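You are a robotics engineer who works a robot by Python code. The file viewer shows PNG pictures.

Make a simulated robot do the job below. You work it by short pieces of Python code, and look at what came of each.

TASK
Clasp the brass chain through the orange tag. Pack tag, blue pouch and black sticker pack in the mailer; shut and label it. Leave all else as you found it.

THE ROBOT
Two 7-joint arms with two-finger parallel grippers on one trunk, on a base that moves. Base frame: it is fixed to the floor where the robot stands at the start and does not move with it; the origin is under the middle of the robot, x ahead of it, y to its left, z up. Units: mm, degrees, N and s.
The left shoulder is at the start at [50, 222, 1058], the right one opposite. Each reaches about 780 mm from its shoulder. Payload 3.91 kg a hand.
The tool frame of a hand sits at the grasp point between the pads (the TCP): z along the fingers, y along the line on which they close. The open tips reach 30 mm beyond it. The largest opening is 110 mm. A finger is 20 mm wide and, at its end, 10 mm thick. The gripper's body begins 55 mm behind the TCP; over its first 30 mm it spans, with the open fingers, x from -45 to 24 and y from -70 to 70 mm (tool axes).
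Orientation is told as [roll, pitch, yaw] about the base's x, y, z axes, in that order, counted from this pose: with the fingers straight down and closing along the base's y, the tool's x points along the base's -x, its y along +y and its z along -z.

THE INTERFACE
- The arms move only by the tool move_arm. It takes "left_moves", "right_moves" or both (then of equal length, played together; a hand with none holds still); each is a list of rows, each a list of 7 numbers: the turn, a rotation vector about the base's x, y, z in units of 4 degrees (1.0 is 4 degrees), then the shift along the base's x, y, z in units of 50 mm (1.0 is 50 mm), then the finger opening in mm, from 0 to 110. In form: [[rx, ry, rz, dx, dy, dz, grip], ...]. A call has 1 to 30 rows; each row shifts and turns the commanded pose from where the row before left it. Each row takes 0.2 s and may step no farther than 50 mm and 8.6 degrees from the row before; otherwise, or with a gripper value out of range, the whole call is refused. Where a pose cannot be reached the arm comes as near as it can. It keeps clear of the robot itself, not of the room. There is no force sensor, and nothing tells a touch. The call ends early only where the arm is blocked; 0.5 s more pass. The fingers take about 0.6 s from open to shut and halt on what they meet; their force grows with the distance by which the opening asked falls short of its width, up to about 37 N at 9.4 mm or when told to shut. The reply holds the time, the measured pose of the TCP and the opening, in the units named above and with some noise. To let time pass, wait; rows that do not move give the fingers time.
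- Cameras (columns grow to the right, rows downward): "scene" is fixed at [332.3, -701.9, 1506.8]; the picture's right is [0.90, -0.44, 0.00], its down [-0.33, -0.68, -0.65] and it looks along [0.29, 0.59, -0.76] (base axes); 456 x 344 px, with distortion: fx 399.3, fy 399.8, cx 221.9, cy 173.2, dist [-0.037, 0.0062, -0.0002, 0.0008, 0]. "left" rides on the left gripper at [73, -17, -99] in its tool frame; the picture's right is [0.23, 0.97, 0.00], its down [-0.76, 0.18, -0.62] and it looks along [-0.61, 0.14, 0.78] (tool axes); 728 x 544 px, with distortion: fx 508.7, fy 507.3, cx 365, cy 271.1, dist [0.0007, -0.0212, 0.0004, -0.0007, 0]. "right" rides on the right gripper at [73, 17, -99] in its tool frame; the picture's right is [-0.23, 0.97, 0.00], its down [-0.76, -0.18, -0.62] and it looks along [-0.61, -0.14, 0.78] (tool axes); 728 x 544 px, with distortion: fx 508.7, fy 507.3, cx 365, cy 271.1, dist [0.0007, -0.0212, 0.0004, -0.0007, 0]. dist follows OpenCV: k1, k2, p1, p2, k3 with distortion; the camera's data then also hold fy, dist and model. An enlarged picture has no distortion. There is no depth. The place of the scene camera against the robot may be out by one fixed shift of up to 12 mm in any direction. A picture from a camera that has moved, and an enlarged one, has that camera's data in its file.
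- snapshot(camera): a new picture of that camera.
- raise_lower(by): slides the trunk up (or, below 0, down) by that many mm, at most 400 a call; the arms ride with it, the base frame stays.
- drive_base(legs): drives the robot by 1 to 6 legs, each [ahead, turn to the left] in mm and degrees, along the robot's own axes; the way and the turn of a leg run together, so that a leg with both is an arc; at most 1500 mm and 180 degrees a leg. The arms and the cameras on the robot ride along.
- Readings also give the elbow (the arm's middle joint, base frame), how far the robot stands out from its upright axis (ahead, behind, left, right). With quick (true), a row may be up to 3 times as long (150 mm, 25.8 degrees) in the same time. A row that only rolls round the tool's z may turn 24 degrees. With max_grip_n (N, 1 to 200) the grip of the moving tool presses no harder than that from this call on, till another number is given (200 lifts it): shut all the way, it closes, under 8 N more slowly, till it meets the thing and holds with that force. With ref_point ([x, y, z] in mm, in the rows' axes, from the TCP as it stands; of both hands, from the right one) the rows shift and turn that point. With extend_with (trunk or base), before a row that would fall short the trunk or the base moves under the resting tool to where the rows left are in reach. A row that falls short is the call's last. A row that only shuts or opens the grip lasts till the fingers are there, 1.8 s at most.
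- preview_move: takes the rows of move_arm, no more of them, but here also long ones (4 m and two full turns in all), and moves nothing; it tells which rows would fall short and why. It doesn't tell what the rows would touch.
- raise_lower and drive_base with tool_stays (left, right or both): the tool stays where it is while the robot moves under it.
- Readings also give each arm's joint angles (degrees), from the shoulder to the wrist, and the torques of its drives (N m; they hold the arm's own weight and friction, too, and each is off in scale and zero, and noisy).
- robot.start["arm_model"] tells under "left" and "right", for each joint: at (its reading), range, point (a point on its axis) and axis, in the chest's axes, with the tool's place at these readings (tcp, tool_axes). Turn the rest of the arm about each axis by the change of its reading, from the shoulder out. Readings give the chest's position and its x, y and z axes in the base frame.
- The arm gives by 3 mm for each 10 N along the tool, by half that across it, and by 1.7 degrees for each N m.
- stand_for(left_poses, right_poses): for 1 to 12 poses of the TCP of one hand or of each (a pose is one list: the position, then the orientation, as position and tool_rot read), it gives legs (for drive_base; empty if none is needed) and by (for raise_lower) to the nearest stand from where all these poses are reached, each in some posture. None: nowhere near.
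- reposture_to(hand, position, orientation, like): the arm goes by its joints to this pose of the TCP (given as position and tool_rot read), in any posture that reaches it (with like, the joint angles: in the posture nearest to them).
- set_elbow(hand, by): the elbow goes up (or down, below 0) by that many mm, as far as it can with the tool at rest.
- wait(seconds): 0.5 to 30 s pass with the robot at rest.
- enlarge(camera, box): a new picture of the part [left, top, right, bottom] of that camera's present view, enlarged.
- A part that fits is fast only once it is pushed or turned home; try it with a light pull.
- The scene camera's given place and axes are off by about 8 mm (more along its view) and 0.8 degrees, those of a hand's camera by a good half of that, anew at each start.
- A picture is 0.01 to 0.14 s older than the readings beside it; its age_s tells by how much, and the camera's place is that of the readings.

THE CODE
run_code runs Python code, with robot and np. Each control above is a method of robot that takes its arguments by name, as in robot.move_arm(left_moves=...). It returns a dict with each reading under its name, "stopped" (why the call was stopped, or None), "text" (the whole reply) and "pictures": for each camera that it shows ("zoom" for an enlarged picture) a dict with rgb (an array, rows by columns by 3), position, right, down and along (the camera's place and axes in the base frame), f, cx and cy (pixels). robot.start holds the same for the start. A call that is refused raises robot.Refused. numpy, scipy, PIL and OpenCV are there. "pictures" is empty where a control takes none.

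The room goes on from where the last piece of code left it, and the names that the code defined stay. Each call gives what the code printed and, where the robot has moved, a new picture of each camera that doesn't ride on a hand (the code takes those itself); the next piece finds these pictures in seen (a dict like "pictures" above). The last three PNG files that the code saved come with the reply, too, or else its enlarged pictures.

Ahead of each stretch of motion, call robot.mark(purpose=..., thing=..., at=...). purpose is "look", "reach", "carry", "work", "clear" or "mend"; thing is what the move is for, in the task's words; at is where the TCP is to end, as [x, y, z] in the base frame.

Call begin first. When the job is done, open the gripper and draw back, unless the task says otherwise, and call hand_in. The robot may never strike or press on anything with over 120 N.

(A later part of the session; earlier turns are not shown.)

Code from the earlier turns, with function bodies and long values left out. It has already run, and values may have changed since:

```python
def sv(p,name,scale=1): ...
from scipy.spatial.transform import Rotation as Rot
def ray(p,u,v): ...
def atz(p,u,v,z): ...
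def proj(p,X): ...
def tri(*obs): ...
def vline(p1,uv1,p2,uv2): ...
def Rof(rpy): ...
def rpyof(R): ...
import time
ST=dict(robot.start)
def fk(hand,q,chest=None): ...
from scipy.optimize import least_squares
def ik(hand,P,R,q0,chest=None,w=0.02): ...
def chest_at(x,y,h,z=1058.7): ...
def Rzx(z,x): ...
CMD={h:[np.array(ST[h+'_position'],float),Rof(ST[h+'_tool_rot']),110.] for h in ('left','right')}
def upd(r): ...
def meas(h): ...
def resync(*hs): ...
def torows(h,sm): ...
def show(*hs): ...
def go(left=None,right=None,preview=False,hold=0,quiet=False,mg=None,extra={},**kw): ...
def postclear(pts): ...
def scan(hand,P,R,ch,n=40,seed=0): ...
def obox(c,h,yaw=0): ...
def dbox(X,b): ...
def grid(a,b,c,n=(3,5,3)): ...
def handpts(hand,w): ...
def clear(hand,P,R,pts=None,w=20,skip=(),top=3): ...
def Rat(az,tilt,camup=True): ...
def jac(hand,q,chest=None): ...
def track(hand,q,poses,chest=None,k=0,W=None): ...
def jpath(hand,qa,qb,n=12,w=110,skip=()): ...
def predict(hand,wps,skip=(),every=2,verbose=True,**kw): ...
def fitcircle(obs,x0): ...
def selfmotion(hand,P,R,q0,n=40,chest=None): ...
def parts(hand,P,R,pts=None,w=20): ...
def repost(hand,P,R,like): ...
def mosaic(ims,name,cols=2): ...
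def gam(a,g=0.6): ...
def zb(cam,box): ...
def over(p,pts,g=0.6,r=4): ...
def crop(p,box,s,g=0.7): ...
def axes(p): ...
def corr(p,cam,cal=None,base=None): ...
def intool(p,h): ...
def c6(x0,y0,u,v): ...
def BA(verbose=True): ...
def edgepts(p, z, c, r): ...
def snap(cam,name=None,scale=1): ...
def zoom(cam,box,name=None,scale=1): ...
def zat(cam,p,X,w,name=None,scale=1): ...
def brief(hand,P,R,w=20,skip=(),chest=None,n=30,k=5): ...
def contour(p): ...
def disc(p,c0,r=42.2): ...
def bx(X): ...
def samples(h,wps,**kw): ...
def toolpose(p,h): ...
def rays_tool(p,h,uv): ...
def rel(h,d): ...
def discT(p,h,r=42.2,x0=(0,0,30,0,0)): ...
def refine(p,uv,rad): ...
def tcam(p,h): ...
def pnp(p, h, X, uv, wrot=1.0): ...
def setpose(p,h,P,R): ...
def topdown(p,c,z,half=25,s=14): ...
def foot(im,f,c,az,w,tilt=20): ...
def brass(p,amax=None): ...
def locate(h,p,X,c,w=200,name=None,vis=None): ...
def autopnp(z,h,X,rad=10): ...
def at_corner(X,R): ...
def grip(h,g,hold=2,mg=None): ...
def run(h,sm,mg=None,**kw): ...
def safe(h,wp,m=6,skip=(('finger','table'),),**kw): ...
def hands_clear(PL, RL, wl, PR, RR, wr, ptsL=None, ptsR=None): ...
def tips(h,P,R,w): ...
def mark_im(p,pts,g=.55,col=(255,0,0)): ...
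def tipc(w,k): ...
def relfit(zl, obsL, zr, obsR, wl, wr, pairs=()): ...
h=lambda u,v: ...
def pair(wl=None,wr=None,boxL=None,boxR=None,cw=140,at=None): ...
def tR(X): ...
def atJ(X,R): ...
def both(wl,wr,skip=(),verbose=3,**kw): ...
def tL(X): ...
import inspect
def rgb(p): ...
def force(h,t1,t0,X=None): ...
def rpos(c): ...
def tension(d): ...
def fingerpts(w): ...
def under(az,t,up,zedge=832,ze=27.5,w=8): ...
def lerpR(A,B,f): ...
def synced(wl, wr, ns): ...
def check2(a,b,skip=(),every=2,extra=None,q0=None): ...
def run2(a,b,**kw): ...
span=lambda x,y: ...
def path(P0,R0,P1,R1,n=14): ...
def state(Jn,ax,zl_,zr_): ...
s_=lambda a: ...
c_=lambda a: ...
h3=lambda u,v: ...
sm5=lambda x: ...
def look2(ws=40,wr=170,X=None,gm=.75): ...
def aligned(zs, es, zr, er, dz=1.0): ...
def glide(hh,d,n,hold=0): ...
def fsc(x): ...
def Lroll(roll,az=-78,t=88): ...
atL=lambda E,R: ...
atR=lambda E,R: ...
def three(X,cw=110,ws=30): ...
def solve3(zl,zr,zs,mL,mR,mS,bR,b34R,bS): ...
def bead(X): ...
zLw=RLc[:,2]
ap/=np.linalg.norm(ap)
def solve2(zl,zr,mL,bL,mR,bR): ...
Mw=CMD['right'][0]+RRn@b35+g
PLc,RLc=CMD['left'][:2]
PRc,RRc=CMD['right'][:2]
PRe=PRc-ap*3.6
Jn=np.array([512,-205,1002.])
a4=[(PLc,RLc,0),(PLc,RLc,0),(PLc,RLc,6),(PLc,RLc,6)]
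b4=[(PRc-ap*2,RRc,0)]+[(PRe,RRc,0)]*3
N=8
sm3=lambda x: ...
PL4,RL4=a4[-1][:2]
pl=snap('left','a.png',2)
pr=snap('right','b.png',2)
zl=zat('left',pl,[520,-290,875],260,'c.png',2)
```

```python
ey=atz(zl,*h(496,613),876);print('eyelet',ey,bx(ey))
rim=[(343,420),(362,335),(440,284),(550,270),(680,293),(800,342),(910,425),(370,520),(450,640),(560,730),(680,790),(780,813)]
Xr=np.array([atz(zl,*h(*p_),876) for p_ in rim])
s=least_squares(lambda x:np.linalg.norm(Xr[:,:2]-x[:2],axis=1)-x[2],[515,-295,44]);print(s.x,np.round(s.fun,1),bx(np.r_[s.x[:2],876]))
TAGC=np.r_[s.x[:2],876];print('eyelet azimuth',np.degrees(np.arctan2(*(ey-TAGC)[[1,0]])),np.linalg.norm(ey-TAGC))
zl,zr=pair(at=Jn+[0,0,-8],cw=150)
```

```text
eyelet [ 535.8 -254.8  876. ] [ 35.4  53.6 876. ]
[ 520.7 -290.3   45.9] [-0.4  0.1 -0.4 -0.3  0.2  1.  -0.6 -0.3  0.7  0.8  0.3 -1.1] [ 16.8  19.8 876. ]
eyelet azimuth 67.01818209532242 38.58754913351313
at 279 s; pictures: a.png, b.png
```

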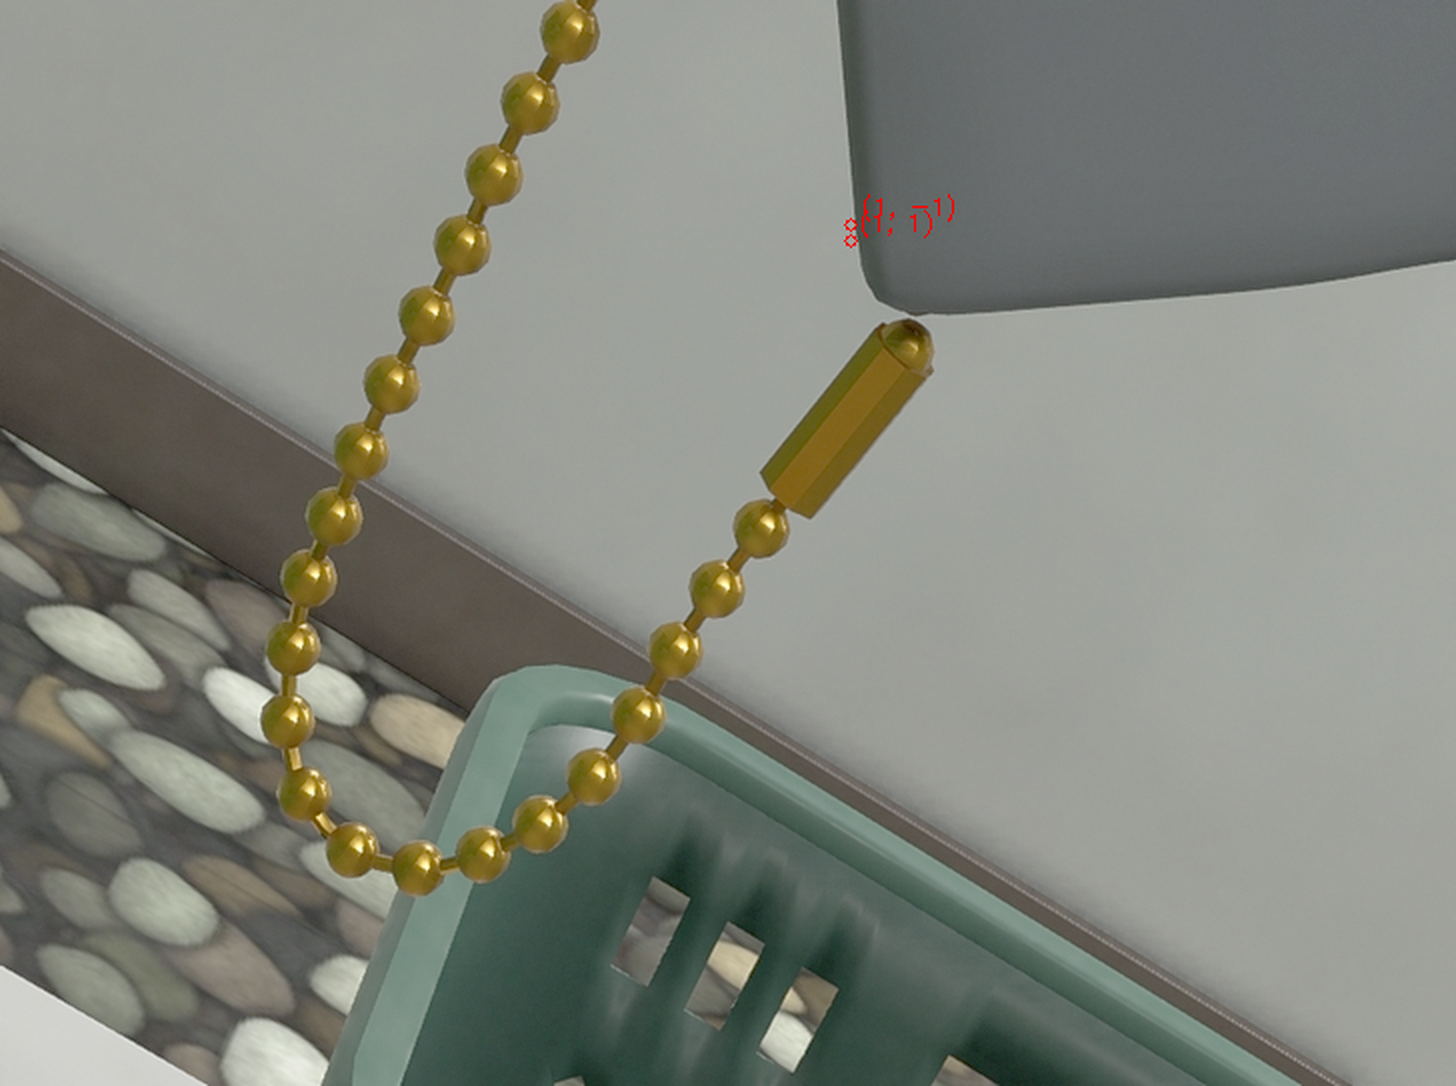

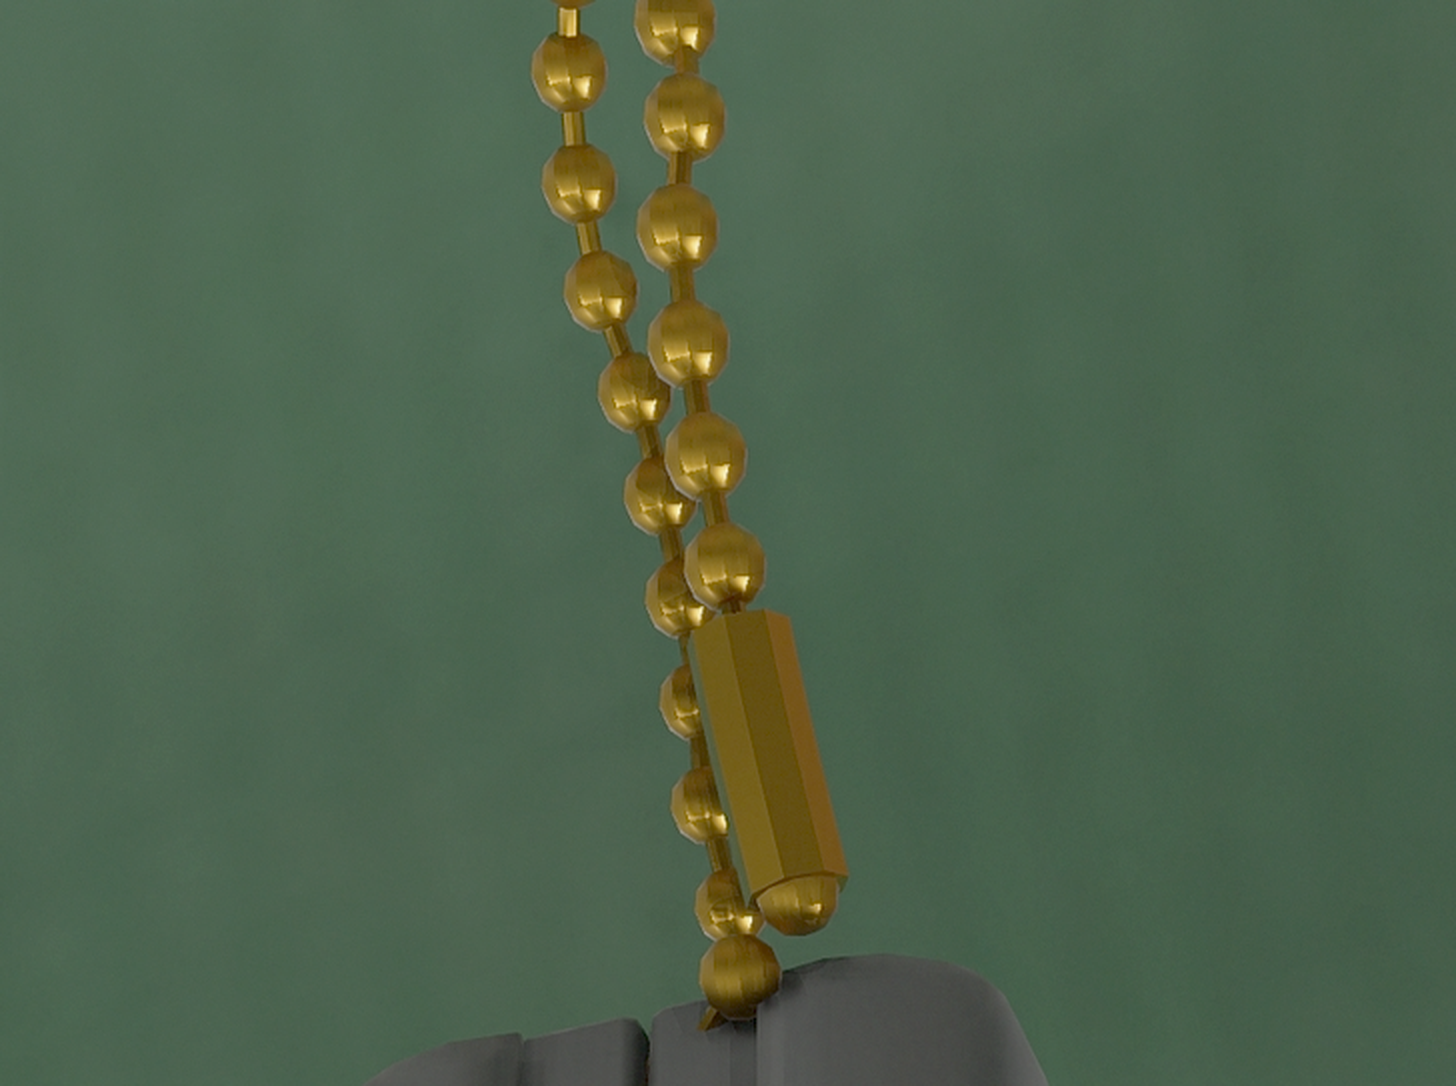

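```python
import inspect, time
show('left','right')
ps=snap('scene','c.png',3)
zl,zr=pair(at=np.array([512,-205,995.]),cw=200)
```

```text
left p [ 488.5 -113.7  993.7] err [-0.6  0.1 -0.2] rerr [ 0.  -0.   0.2] w 6.0 q [27.0, 52.2, -46.7, 107.1, 143.6, -41.0, 107.4] elb [210.2, 233.2, 1022.3]
right p [ 496.4 -210.9 1033.9] err [-0.1 -1.8  2.7] rerr [-0.  -0.2  0.2] w 0.0 q [93.0, 18.5, -102.0, 130.6, 34.0, -97.5, 107.0] elb [453.8, -496.4, 1195.9]
at 279 s; pictures: c.png, a.png, b.png
```

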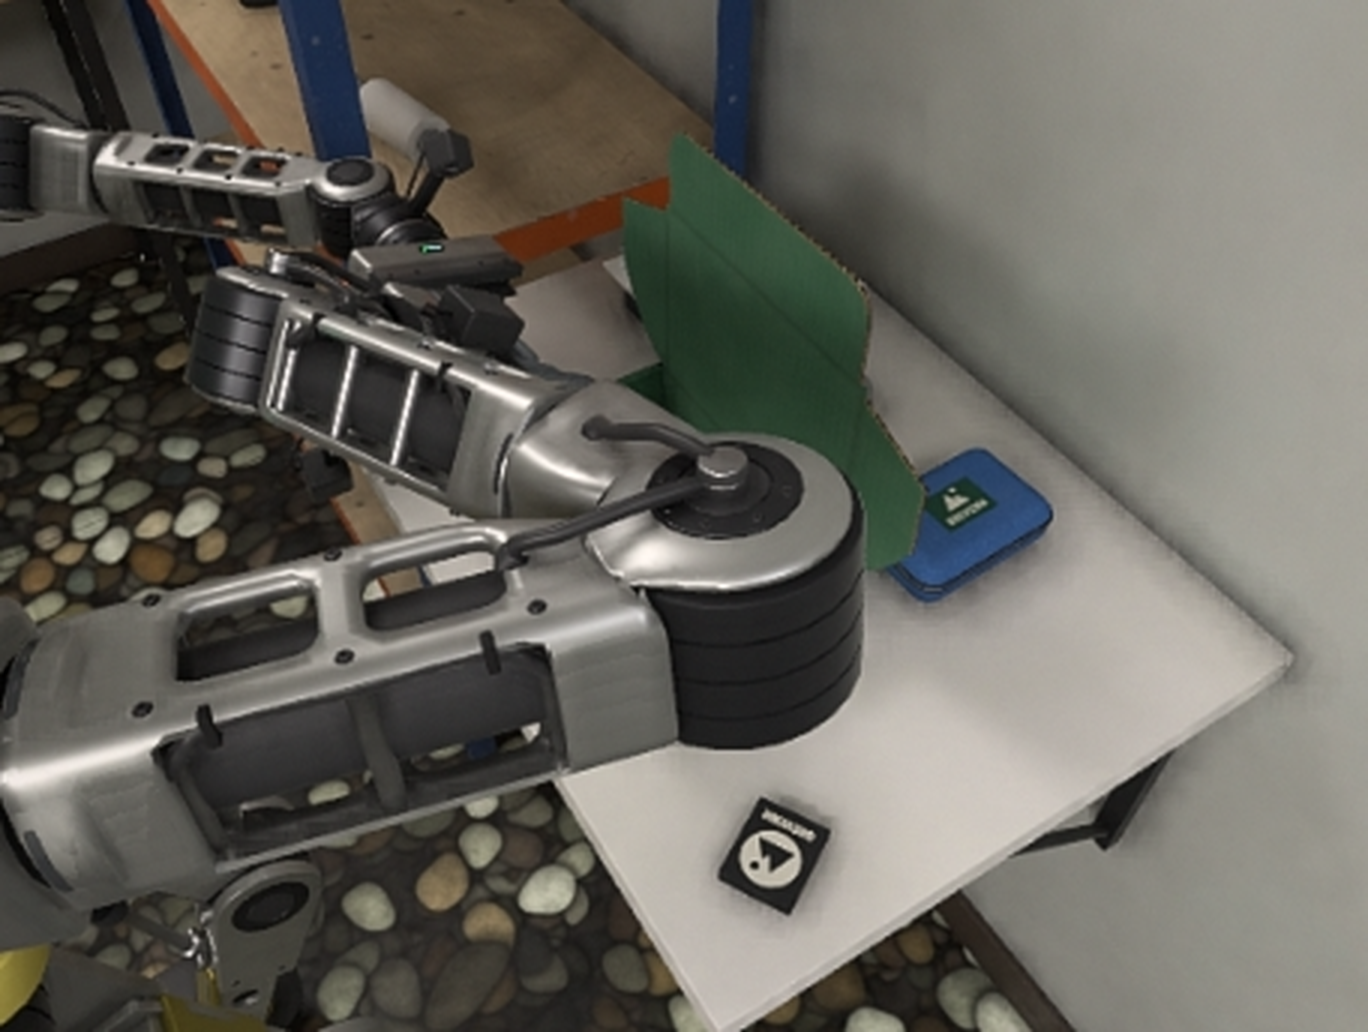

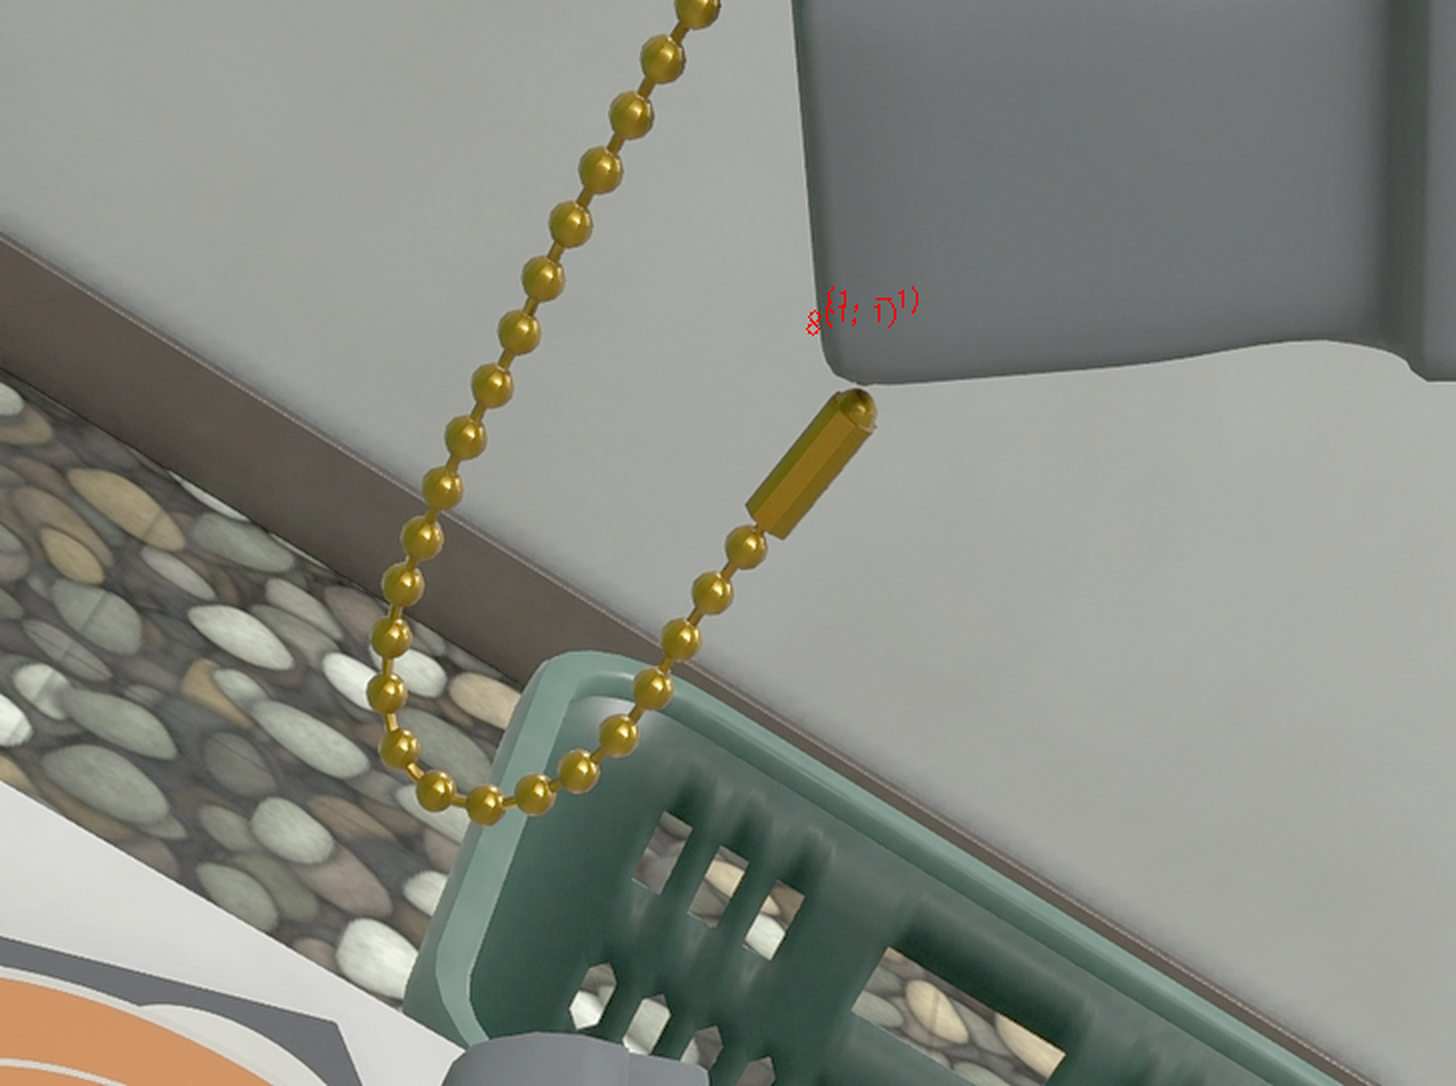

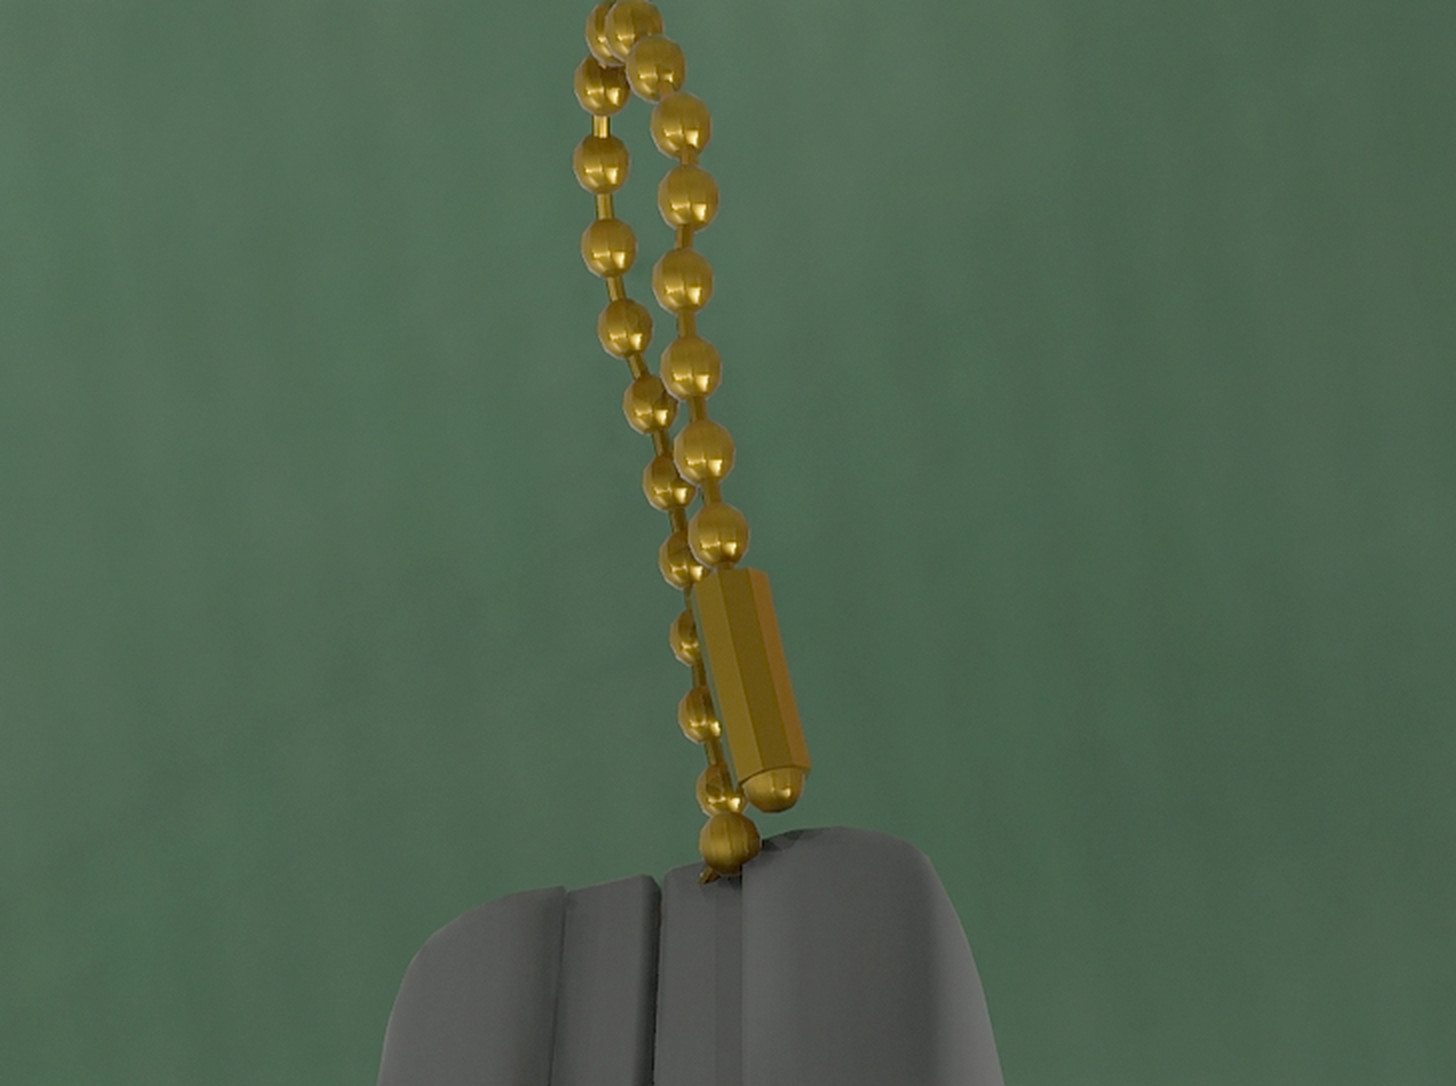

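```python
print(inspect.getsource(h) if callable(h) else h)
hh2=lambda u,v:((u+.5)/2-.5,(v+.5)/2-.5)
Lp=[(855,408),(745,547),(712,592),(681,638),(652,687),(617,735),(578,771),(535,795)]
Rp=[(774,790),(719,534),(704,451),(691,367),(683,281),(687,199),(680,125),(656,68)]
TL=toolpose(zl,'left');TR=toolpose(zr,'right')
ql=setpose(zl,'left',*TL);qr=setpose(zr,'right',*TR)
print('TL',TL[0],'TR',TR[0],'cmd',CMD['left'][0],CMD['right'][0])
def f(x,ret=False):
    q=dict(ql);q['position']=ql['position']+x
    Xs=[];r=[]
    for a,b in zip(Lp,Rp):
        X,e=tri((q,*hh2(*a)),(qr,*hh2(*b)));Xs.append(X);r.append(e[0]/.1)
    Xs=np.array(Xs);d=np.linalg.norm(np.diff(Xs[1:],axis=0),axis=1)
    r+=list((d-3.15)/.1)
    # ball 35 on the right camera's ray at the pad's corner, 3.15 from the mouth
    r+=list(x/2.5)
    return (Xs,d) if ret else np.array(r)
s=least_squares(f,np.zeros(3));Xs,d=f(s.x,True)
print('shift',s.x,'pitch',d.round(2),'res',s.fun.round(1))
for X in Xs: print(X,'R',tR(X),'L',tL(X-s.x))
ax=Xs[0]-Xs[3];ax/=np.linalg.norm(ax);print('axis',ax.round(2),'in L',(ax@TL[1]).round(2),'in R',(ax@TR[1]).round(2))
ax2=Xs[0]-Xs[1];print(np.linalg.norm(ax2));ax2/=np.linalg.norm(ax2);print('sleeve',ax2.round(2),'in L',(ax2@TL[1]).round(2))
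```

```text
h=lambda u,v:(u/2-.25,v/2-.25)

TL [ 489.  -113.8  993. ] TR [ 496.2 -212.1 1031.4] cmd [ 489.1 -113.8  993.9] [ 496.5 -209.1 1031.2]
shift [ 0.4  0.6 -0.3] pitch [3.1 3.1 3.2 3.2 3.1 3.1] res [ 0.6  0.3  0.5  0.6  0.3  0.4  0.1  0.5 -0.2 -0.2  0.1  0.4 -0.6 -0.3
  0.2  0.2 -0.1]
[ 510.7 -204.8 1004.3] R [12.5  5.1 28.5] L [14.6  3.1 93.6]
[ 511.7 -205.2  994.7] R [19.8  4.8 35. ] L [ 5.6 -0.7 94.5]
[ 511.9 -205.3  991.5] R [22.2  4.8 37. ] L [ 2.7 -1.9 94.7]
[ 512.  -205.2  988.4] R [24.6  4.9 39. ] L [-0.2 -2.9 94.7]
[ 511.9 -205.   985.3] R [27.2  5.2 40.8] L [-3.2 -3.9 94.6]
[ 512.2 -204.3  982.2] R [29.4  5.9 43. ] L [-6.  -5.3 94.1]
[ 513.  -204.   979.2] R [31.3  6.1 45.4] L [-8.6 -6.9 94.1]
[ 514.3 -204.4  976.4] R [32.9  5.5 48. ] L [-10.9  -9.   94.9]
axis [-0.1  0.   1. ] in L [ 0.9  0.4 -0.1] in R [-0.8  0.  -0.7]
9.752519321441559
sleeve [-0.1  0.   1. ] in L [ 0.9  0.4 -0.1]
at 279 s; pictures: none, as the robot has not moved
```

```python
Lp2=[(485,804),(435,790),(400,747),(385,693),(390,637),(402,584),(421,538),(442,488),(465,437),(492,384),(519,331),(543,277)]
Rp2=[(634,25),(610,30),(601,87),(601,163),(609,247),(624,328),(649,404),(668,483),(684,556),(697,636),(703,714),(721,790)]
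q=dict(ql);q['position']=ql['position']+s.x
RLg=Lroll(0);M=Xs[0]-s.x
PLg=M-RLg@np.array([11,0,26.3])
print('left goal',PLg)
for X in Xs: print('  near',((X-s.x-PLg)@RLg))
for a,b in zip(Lp2,Rp2):
    X,e=tri((q,*h(*a)),(qr,*h(*b)));print('  far',((X-s.x-PLg)@RLg),e.round(2))
print(hands_clear(PLg,RLg,10,TR[0]-s.x,TR[1],0),hands_clear(PLg,RLg,2,TR[0]-s.x,TR[1],0))
predict('left',[(PLg-RLg[:,2]*12,RLg,10),(PLg,RLg,10)],every=1)
```

```text
left goal [ 504.7 -179.3  994.6]
  near [11.  -0.  26.3]
  near [ 1.3 -0.9 27.2]
  near [-1.8 -1.1 27.4]
  near [-4.9 -1.2 27.5]
  near [-8.1 -1.2 27.4]
  near [-11.2  -1.6  26.8]
  near [-14.2  -2.4  26.9]
  near [-16.9  -3.6  27.6]
  far [-19.4  -5.6  28.6] [0.1 0.1]
  far [-20.5  -8.2  29.9] [0. 0.]
  far [-19.7 -11.   31. ] [0.1 0.1]
  far [-17.6 -13.1  31.7] [0.1 0.1]
  far [-14.7 -14.3  32.1] [0. 0.]
  far [-11.6 -15.1  32. ] [0. 0.]
  far [ -8.6 -15.5  31.5] [0. 0.]
  far [ -5.4 -15.8  31.2] [0.1 0.1]
  far [ -2.4 -16.1  31. ] [0. 0.]
  far [  0.9 -16.2  30.9] [0. 0.]
  far [  4.  -16.3  31.1] [0. 0.]
  far [  7.2 -16.6  30.8] [0. 0.]
[(2.8, 'rtipA', 'ltipB'), (2.9, 'ltipB', 'rtipA'), (3.8, 'ltipB', 'rtipB')] [(1.8, 'rtipA', 'ltipB'), (1.9, 'ltipB', 'rtipA'), (2.8, 'rtipB', 'ltipB')]
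0 [ 491.8 -124.9  994.1] q [ 28.  50. -48. 107. 141. -40. 106.] elb [ 216.  226. 1016.] [(60, 'body', 'box'), (66, 'fore', 'post')] 
1 [ 496.7 -145.1  994.5] q [ 29.  47. -49. 107. 137. -38. 102.] elb [ 227.  214. 1008.] [(61, 'body', 'box'), (76, 'fore', 'post')] 
2 [ 501.9 -166.5  994.8] q [ 31.  43. -50. 106. 133. -36.  98.] elb [ 238.  201. 1000.] [(64, 'body', 'box'), (77, 'body', 'lid')] 
3 [ 504.7 -179.3  994.6] q [ 32.  41. -52. 105. 131. -35.  99.] elb [246. 194. 997.] [(64, 'body', 'box'), (76, 'body', 'lid')] 
left 4 rows, worst (60, 'body', 'box')
at 279 s; pictures: none, as the robot has not moved
```

```python
RLg=Lroll(-2);PLg=M-RLg@np.array([11,0.6,25.8])+(CMD['left'][0]-TL[0])*0
robot.mark(purpose='mend',thing='brass chain',at=[float(x) for x in PLg])
go(left=[(PLg-RLg[:,2]*9,RLg,10)],n=6)
zl,zr=pair(at=M-[0,0,5],cw=170)
```

```text
t 280.4 6 rows
left p [ 505.3 -170.5  994.7] err [ 1.4  0.3 -0.2] rerr [ 0.  -0.1  0. ] w 10.4 q [30.8, 42.2, -49.7, 105.6, 131.3, -36.1, 97.1] elb [243.1, 197.6, 995.4]
at 280 s; pictures: scene, a.png, b.png
```

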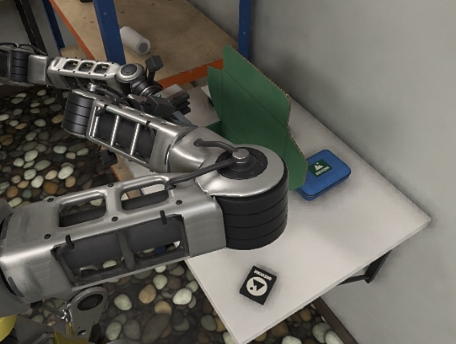

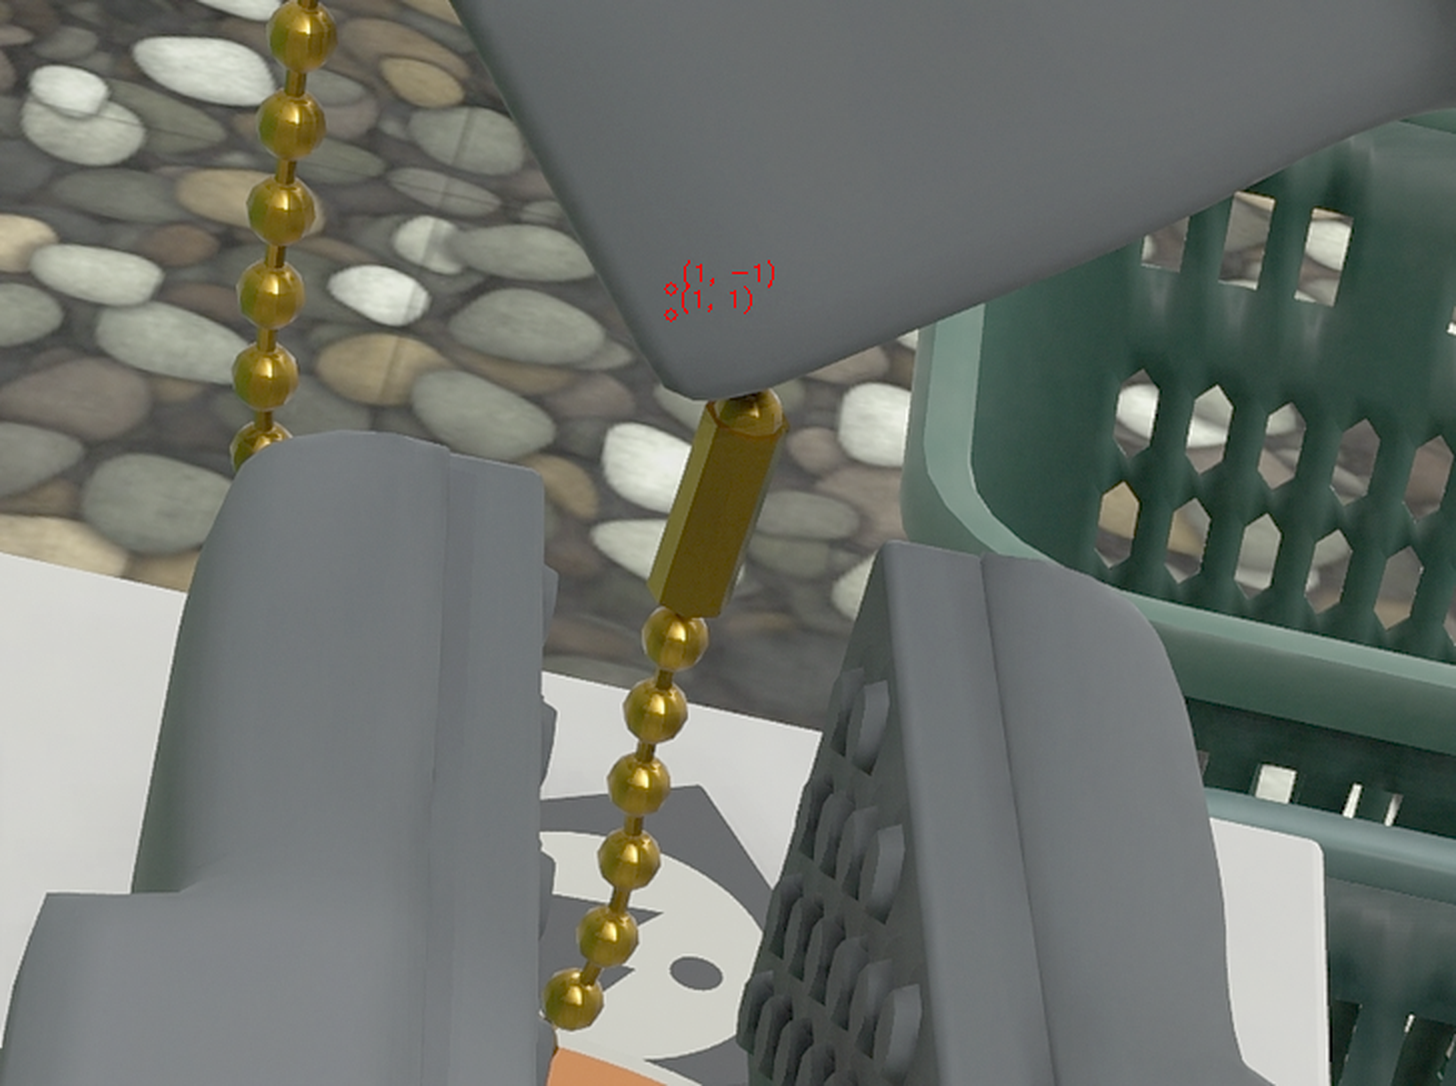

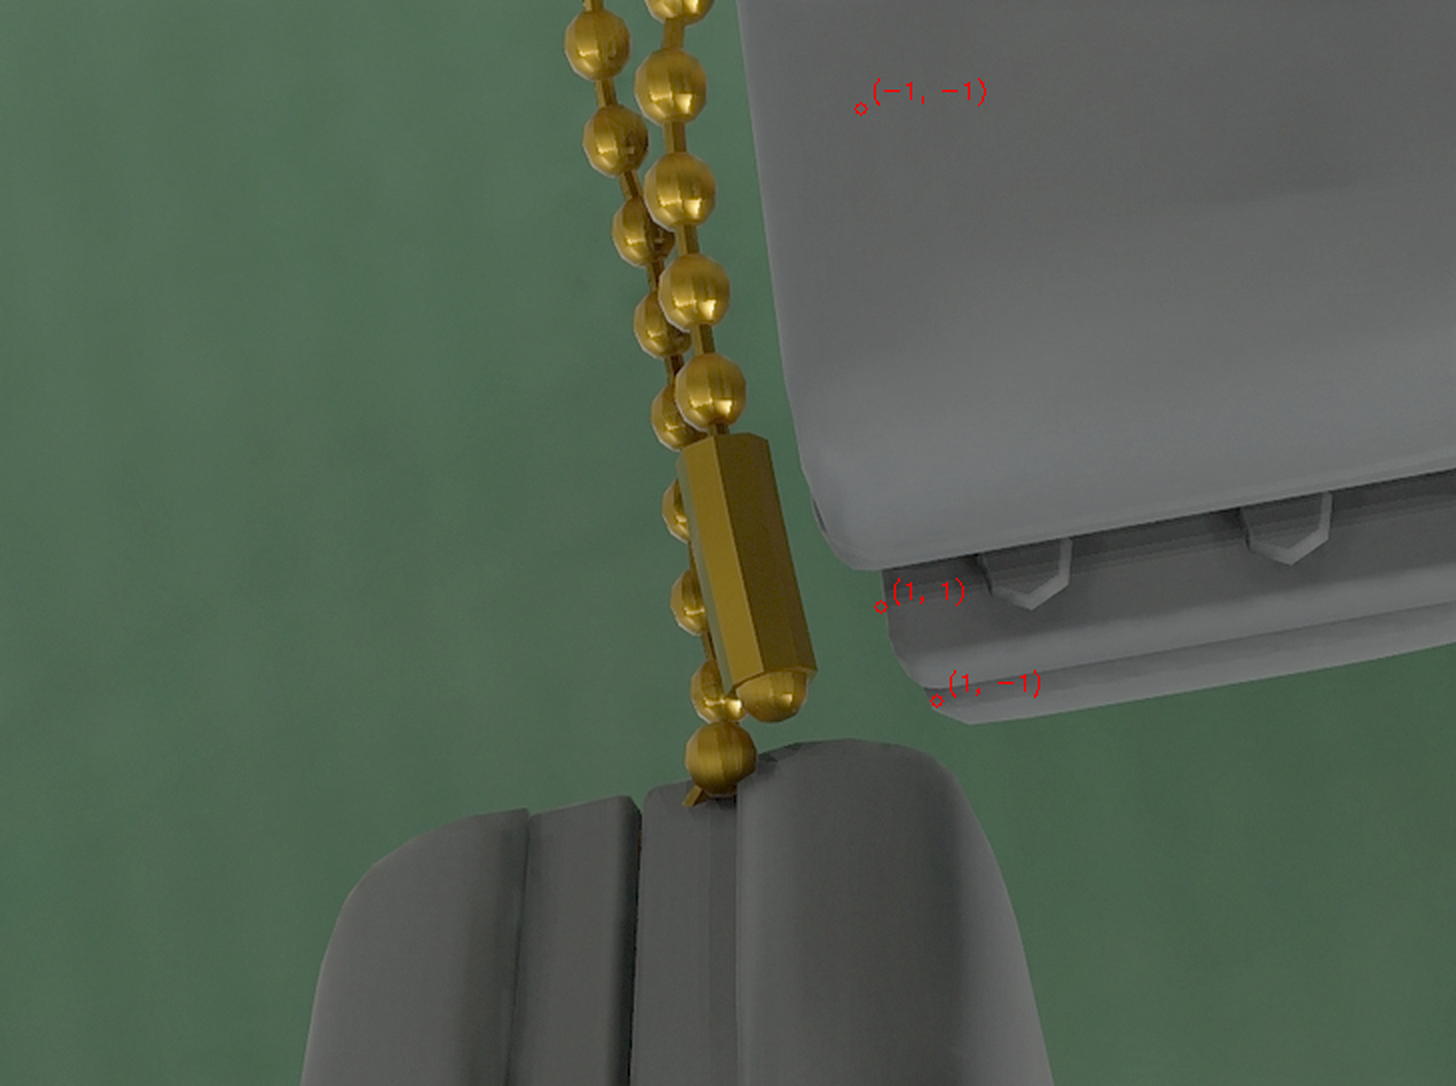

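```python
def chainfit(zl,zr,Lp,Rp,p0=1):
    global TL,TR
    TL=toolpose(zl,'left');TR=toolpose(zr,'right');ql=setpose(zl,'left',*TL);qr=setpose(zr,'right',*TR)
    def f(x,ret=False):
        q=dict(ql);q['position']=ql['position']+x
        Xs=[];r=[]
        for a,b in zip(Lp,Rp):
            X,e=tri((q,*h(*a)),(qr,*h(*b)));Xs.append(X);r.append(e[0]/.1)
        Xs=np.array(Xs);d=np.linalg.norm(np.diff(Xs[p0:],axis=0),axis=1)
        r+=list((d-3.15)/.1);r+=list(x/2.)
        return (Xs,d) if ret else np.array(r)
    s=least_squares(f,np.zeros(3));Xs,d=f(s.x,True)
    print('shift',s.x,'pitch',d.round(2))
    for X in Xs: print(X,'R',tR(X),'L',tL(X-s.x))
    return Xs,s.x
Xs,sh=chainfit(zl,zr,[(749,417),(674,640),(655,711),(638,785),(629,860)],[(772,690),(711,391),(694,291),(680,189),(671,87)])
TL=toolpose(zl,'left');ql=setpose(zl,'left',*TL)
for k,uv in (((1,-1),(541,470)),((1,1),(887,543))): print(k,proj(ql,TL[0]+TL[1]@tipc(10.4,k))*2+.5,uv)
```

```text
shift [-0.3  0.3 -0.3] pitch [3.1 3.2 3.1]
[ 510.2 -204.9 1004.3] R [12.8  5.2 28.2] L [10.7  1.1 34.6]
[ 511.  -205.2  994.7] R [20.1  5.  34.5] L [ 1.1  0.7 35.4]
[ 511.1 -205.2  991.5] R [22.6  5.  36.4] L [-2.   0.7 35.5]
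[ 511.1 -205.1  988.4] R [25.1  5.2 38.3] L [-5.2  0.8 35.6]
[ 510.8 -204.8  985.3] R [27.8  5.5 39.9] L [-8.3  1.2 35.3]
(1, -1) [536.5 468.1] (541, 470)
(1, 1) [892.2 537.9] (887, 543)
at 280 s; pictures: none, as the robot has not moved
```

```python
P1=rel('left',[-1.4,0.8,8.7])
run('left',[(CMD['left'][0]+(P1-CMD['left'][0])*sm3((i+1)/3),RLg,10) for i in range(3)]+[(P1,RLg,10)]+[(P1,RLg,0)]*3)
tqL0=np.array(ST['left_joint torques']);tqR0=np.array(ST['right_joint torques'])
zl,zr=pair(at=M,cw=130)
```

```text
t 282.1
left p [ 504.1 -178.2  991.9] err [-0.9  1.2 -1.2] rerr [-0.   0.1  0.2] w 0.1 q [31.2, 41.0, -50.7, 105.2, 130.3, -35.2, 97.6] elb [240.4, 192.4, 992.2]
at 282 s; pictures: scene, a.png, b.png
```

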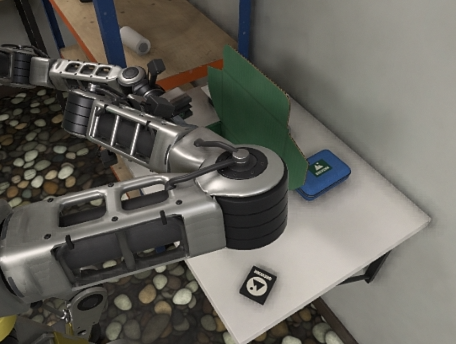

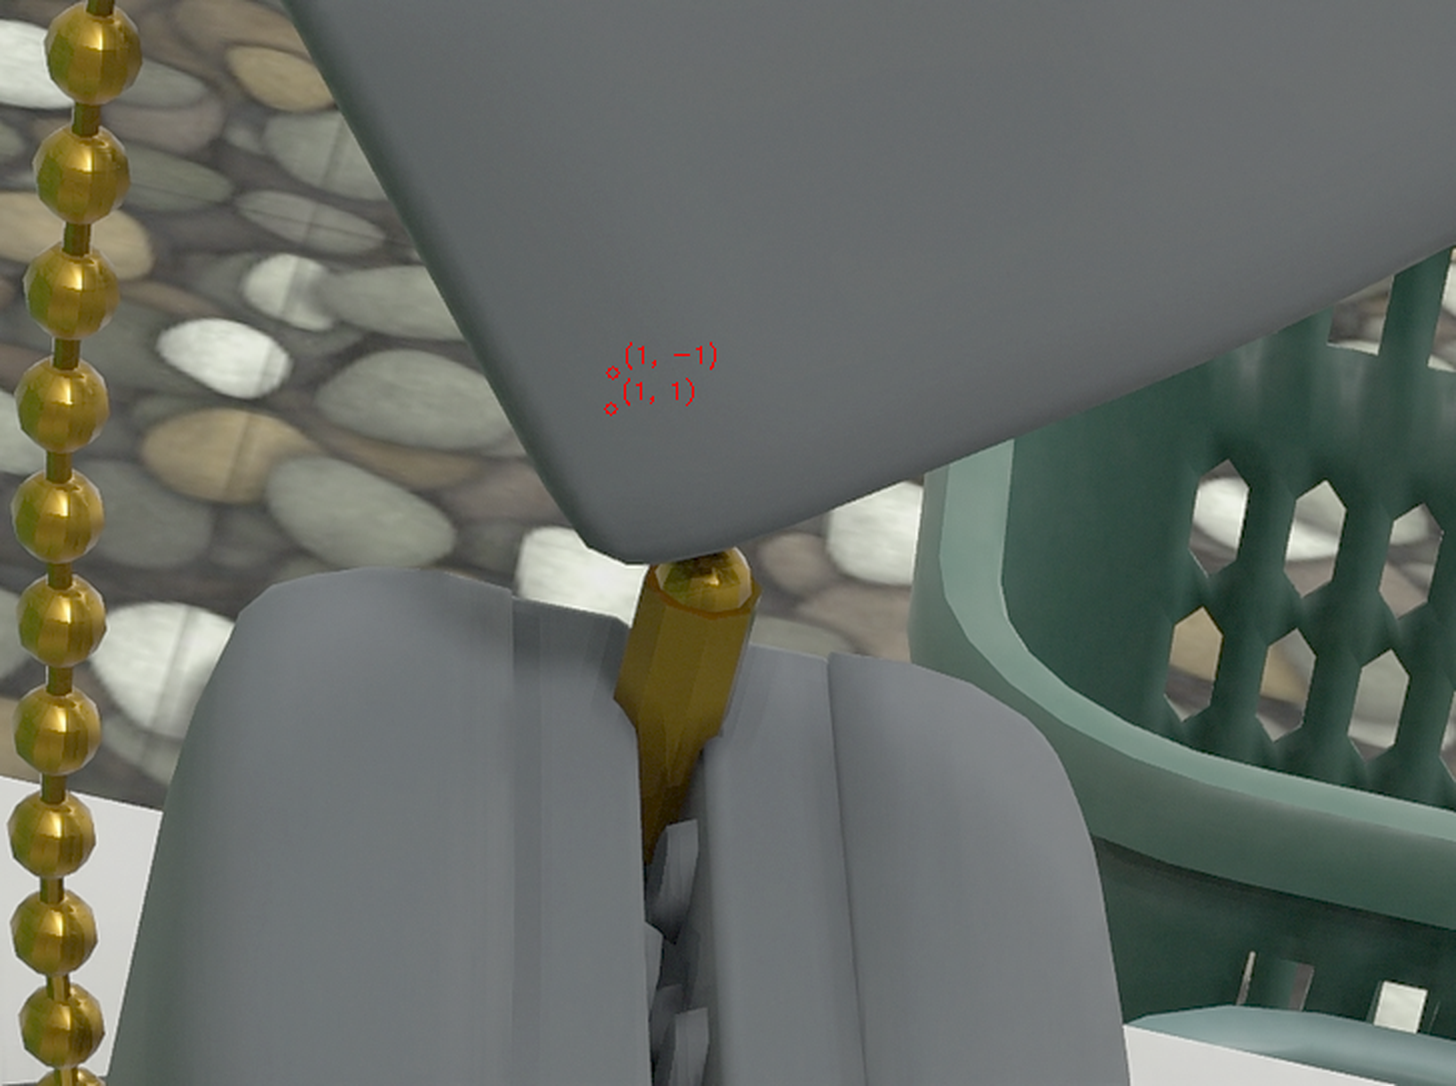

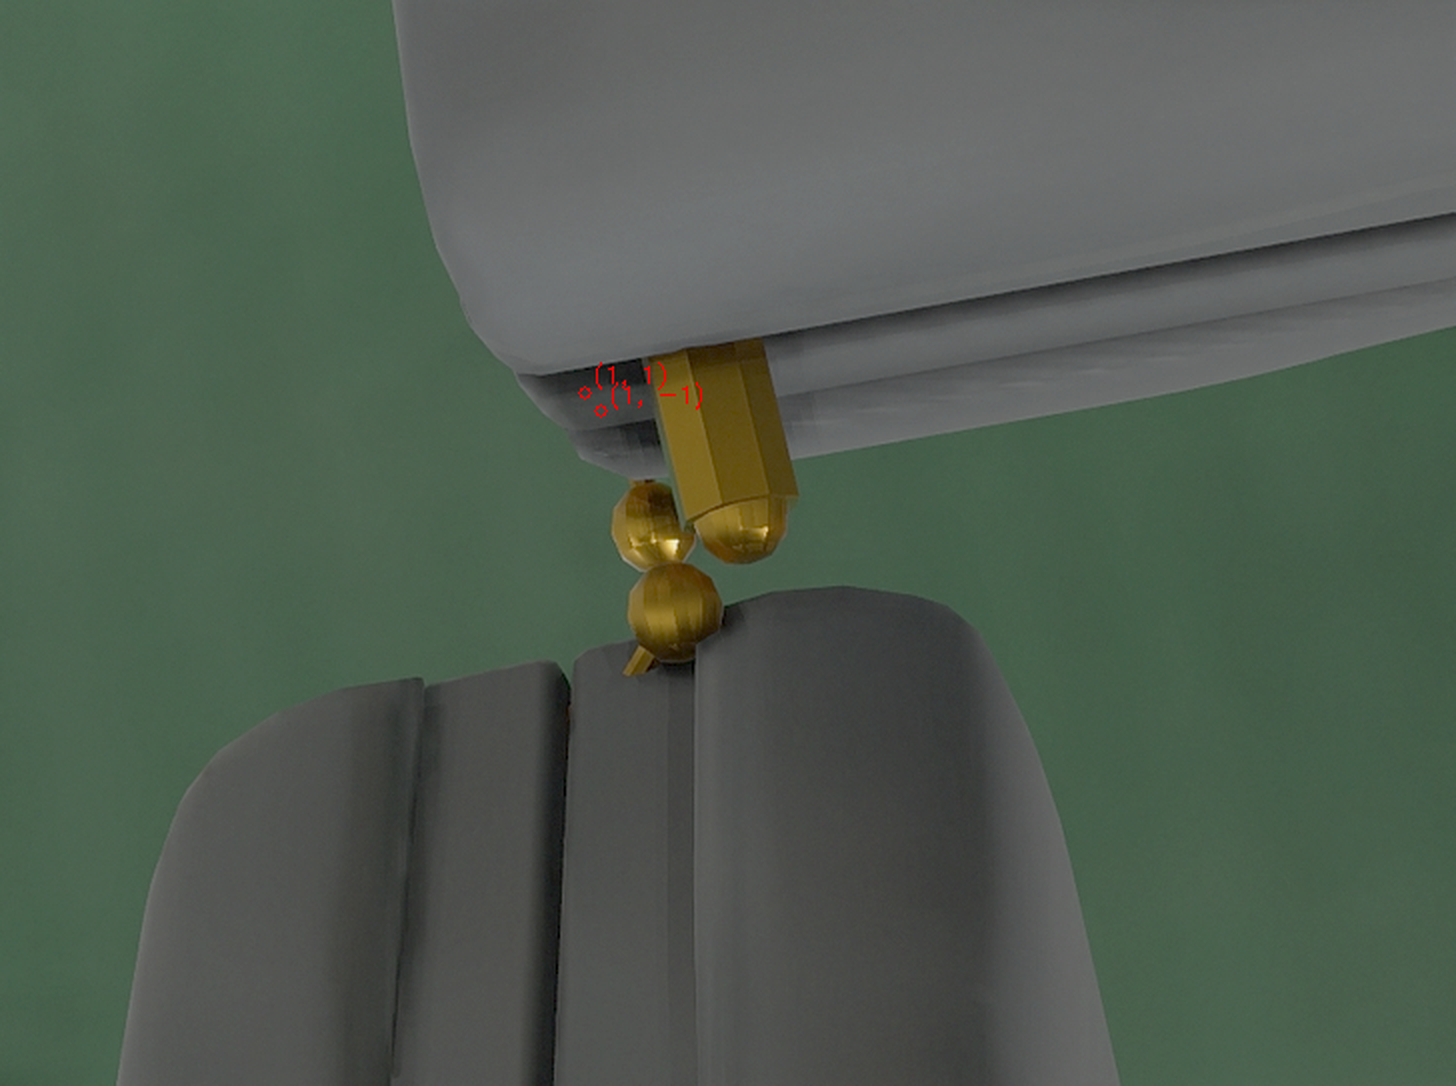

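```python
TL=toolpose(zl,'left');TR=toolpose(zr,'right');ql=setpose(zl,'left',*TL);qr=setpose(zr,'right',*TR)
X,e=tri((ql,*h(703,585)),(qr,*h(741,519)));print(tL(X),tR(X),e)
o,d=ray(ql,*h(703,585));oo=tL(o);dd=d@TL[1]
for z in (25.5,26,26.5): print('L',oo+dd*(z-oo[2])/dd[2])
o,d=ray(qr,*h(741,519));oo=tR(o);dd=d@TR[1]
for z in (28,28.5,29): print('R',oo+dd*(z-oo[2])/dd[2])
o,d=ray(qr,*h(675,612));oo=tR(o);dd=d@TR[1]
for z in (28,28.5,29): print('b35',oo+dd*(z-oo[2])/dd[2])
```

```text
[13.   0.1 26.7] [12.8  5.2 28.8] [0.2 0.2]
L [13.4 -0.1 25.5]
L [13.2 -0.  26. ]
L [12.9  0.1 26.5]
R [12.9  5.2 28. ]
R [12.7  5.1 28.5]
R [12.5  5.1 29. ]
b35 [11.   3.1 28. ]
b35 [10.8  3.  28.5]
b35 [10.5  3.  29. ]
at 282 s; pictures: none, as the robot has not moved
```

```python
PLc,RLc=CMD['left'][0].copy(),CMD['left'][1].copy();PRc,RRc=CMD['right'][0].copy(),CMD['right'][1].copy()
mL=np.array([13,0,26.5]);b34=np.array([8.6,.8,28]);mR=np.array([12.7,5.15,28.6])
b0=mL+(RRc@(b34-mR))@RLc;print('ball34 in L',b0)
toR=lambda b:PRc+RLc@(np.array(b,float)-b0)
path=[(17.9,-.8,29.3),(18,1.3,27.6),(17.2,3.8,26.8),(15.6,5.8,26.5),(14.8,7.5,26.5),(15,10,26.5),(15.4,12.5,26.5),(15.8,15,26.5),(16.1,17,26.5),(16.1,17,26.5)]
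robot.mark(purpose='mend',thing='brass chain',at=[float(x) for x in toR(path[-1])])
run('right',[(toR(b),RRc,0) for b in path])
print('force L',force('left',ST['left_joint torques'],tqL0),'R',force('right',ST['right_joint torques'],tqR0))
zl,zr=pair(at=PLc+RLc@[14,5,26.5],cw=150)
```

```text
ball34 in L [16.8 -1.9 30.7]
t 284.4
right p [ 480.2 -208.5 1029.7] err [ 3.   0.4 -0.3] rerr [-0.1 -0.4 -0.2] w 0.0 q [93.3, 16.5, -102.7, 132.7, 34.4, -100.7, 110.2] elb [455.5, -488.4, 1196.5]
force L [ 8.7  0.4 -2.9] R [-8.9  0.   1.2]
at 284 s; pictures: scene, a.png, b.png
```

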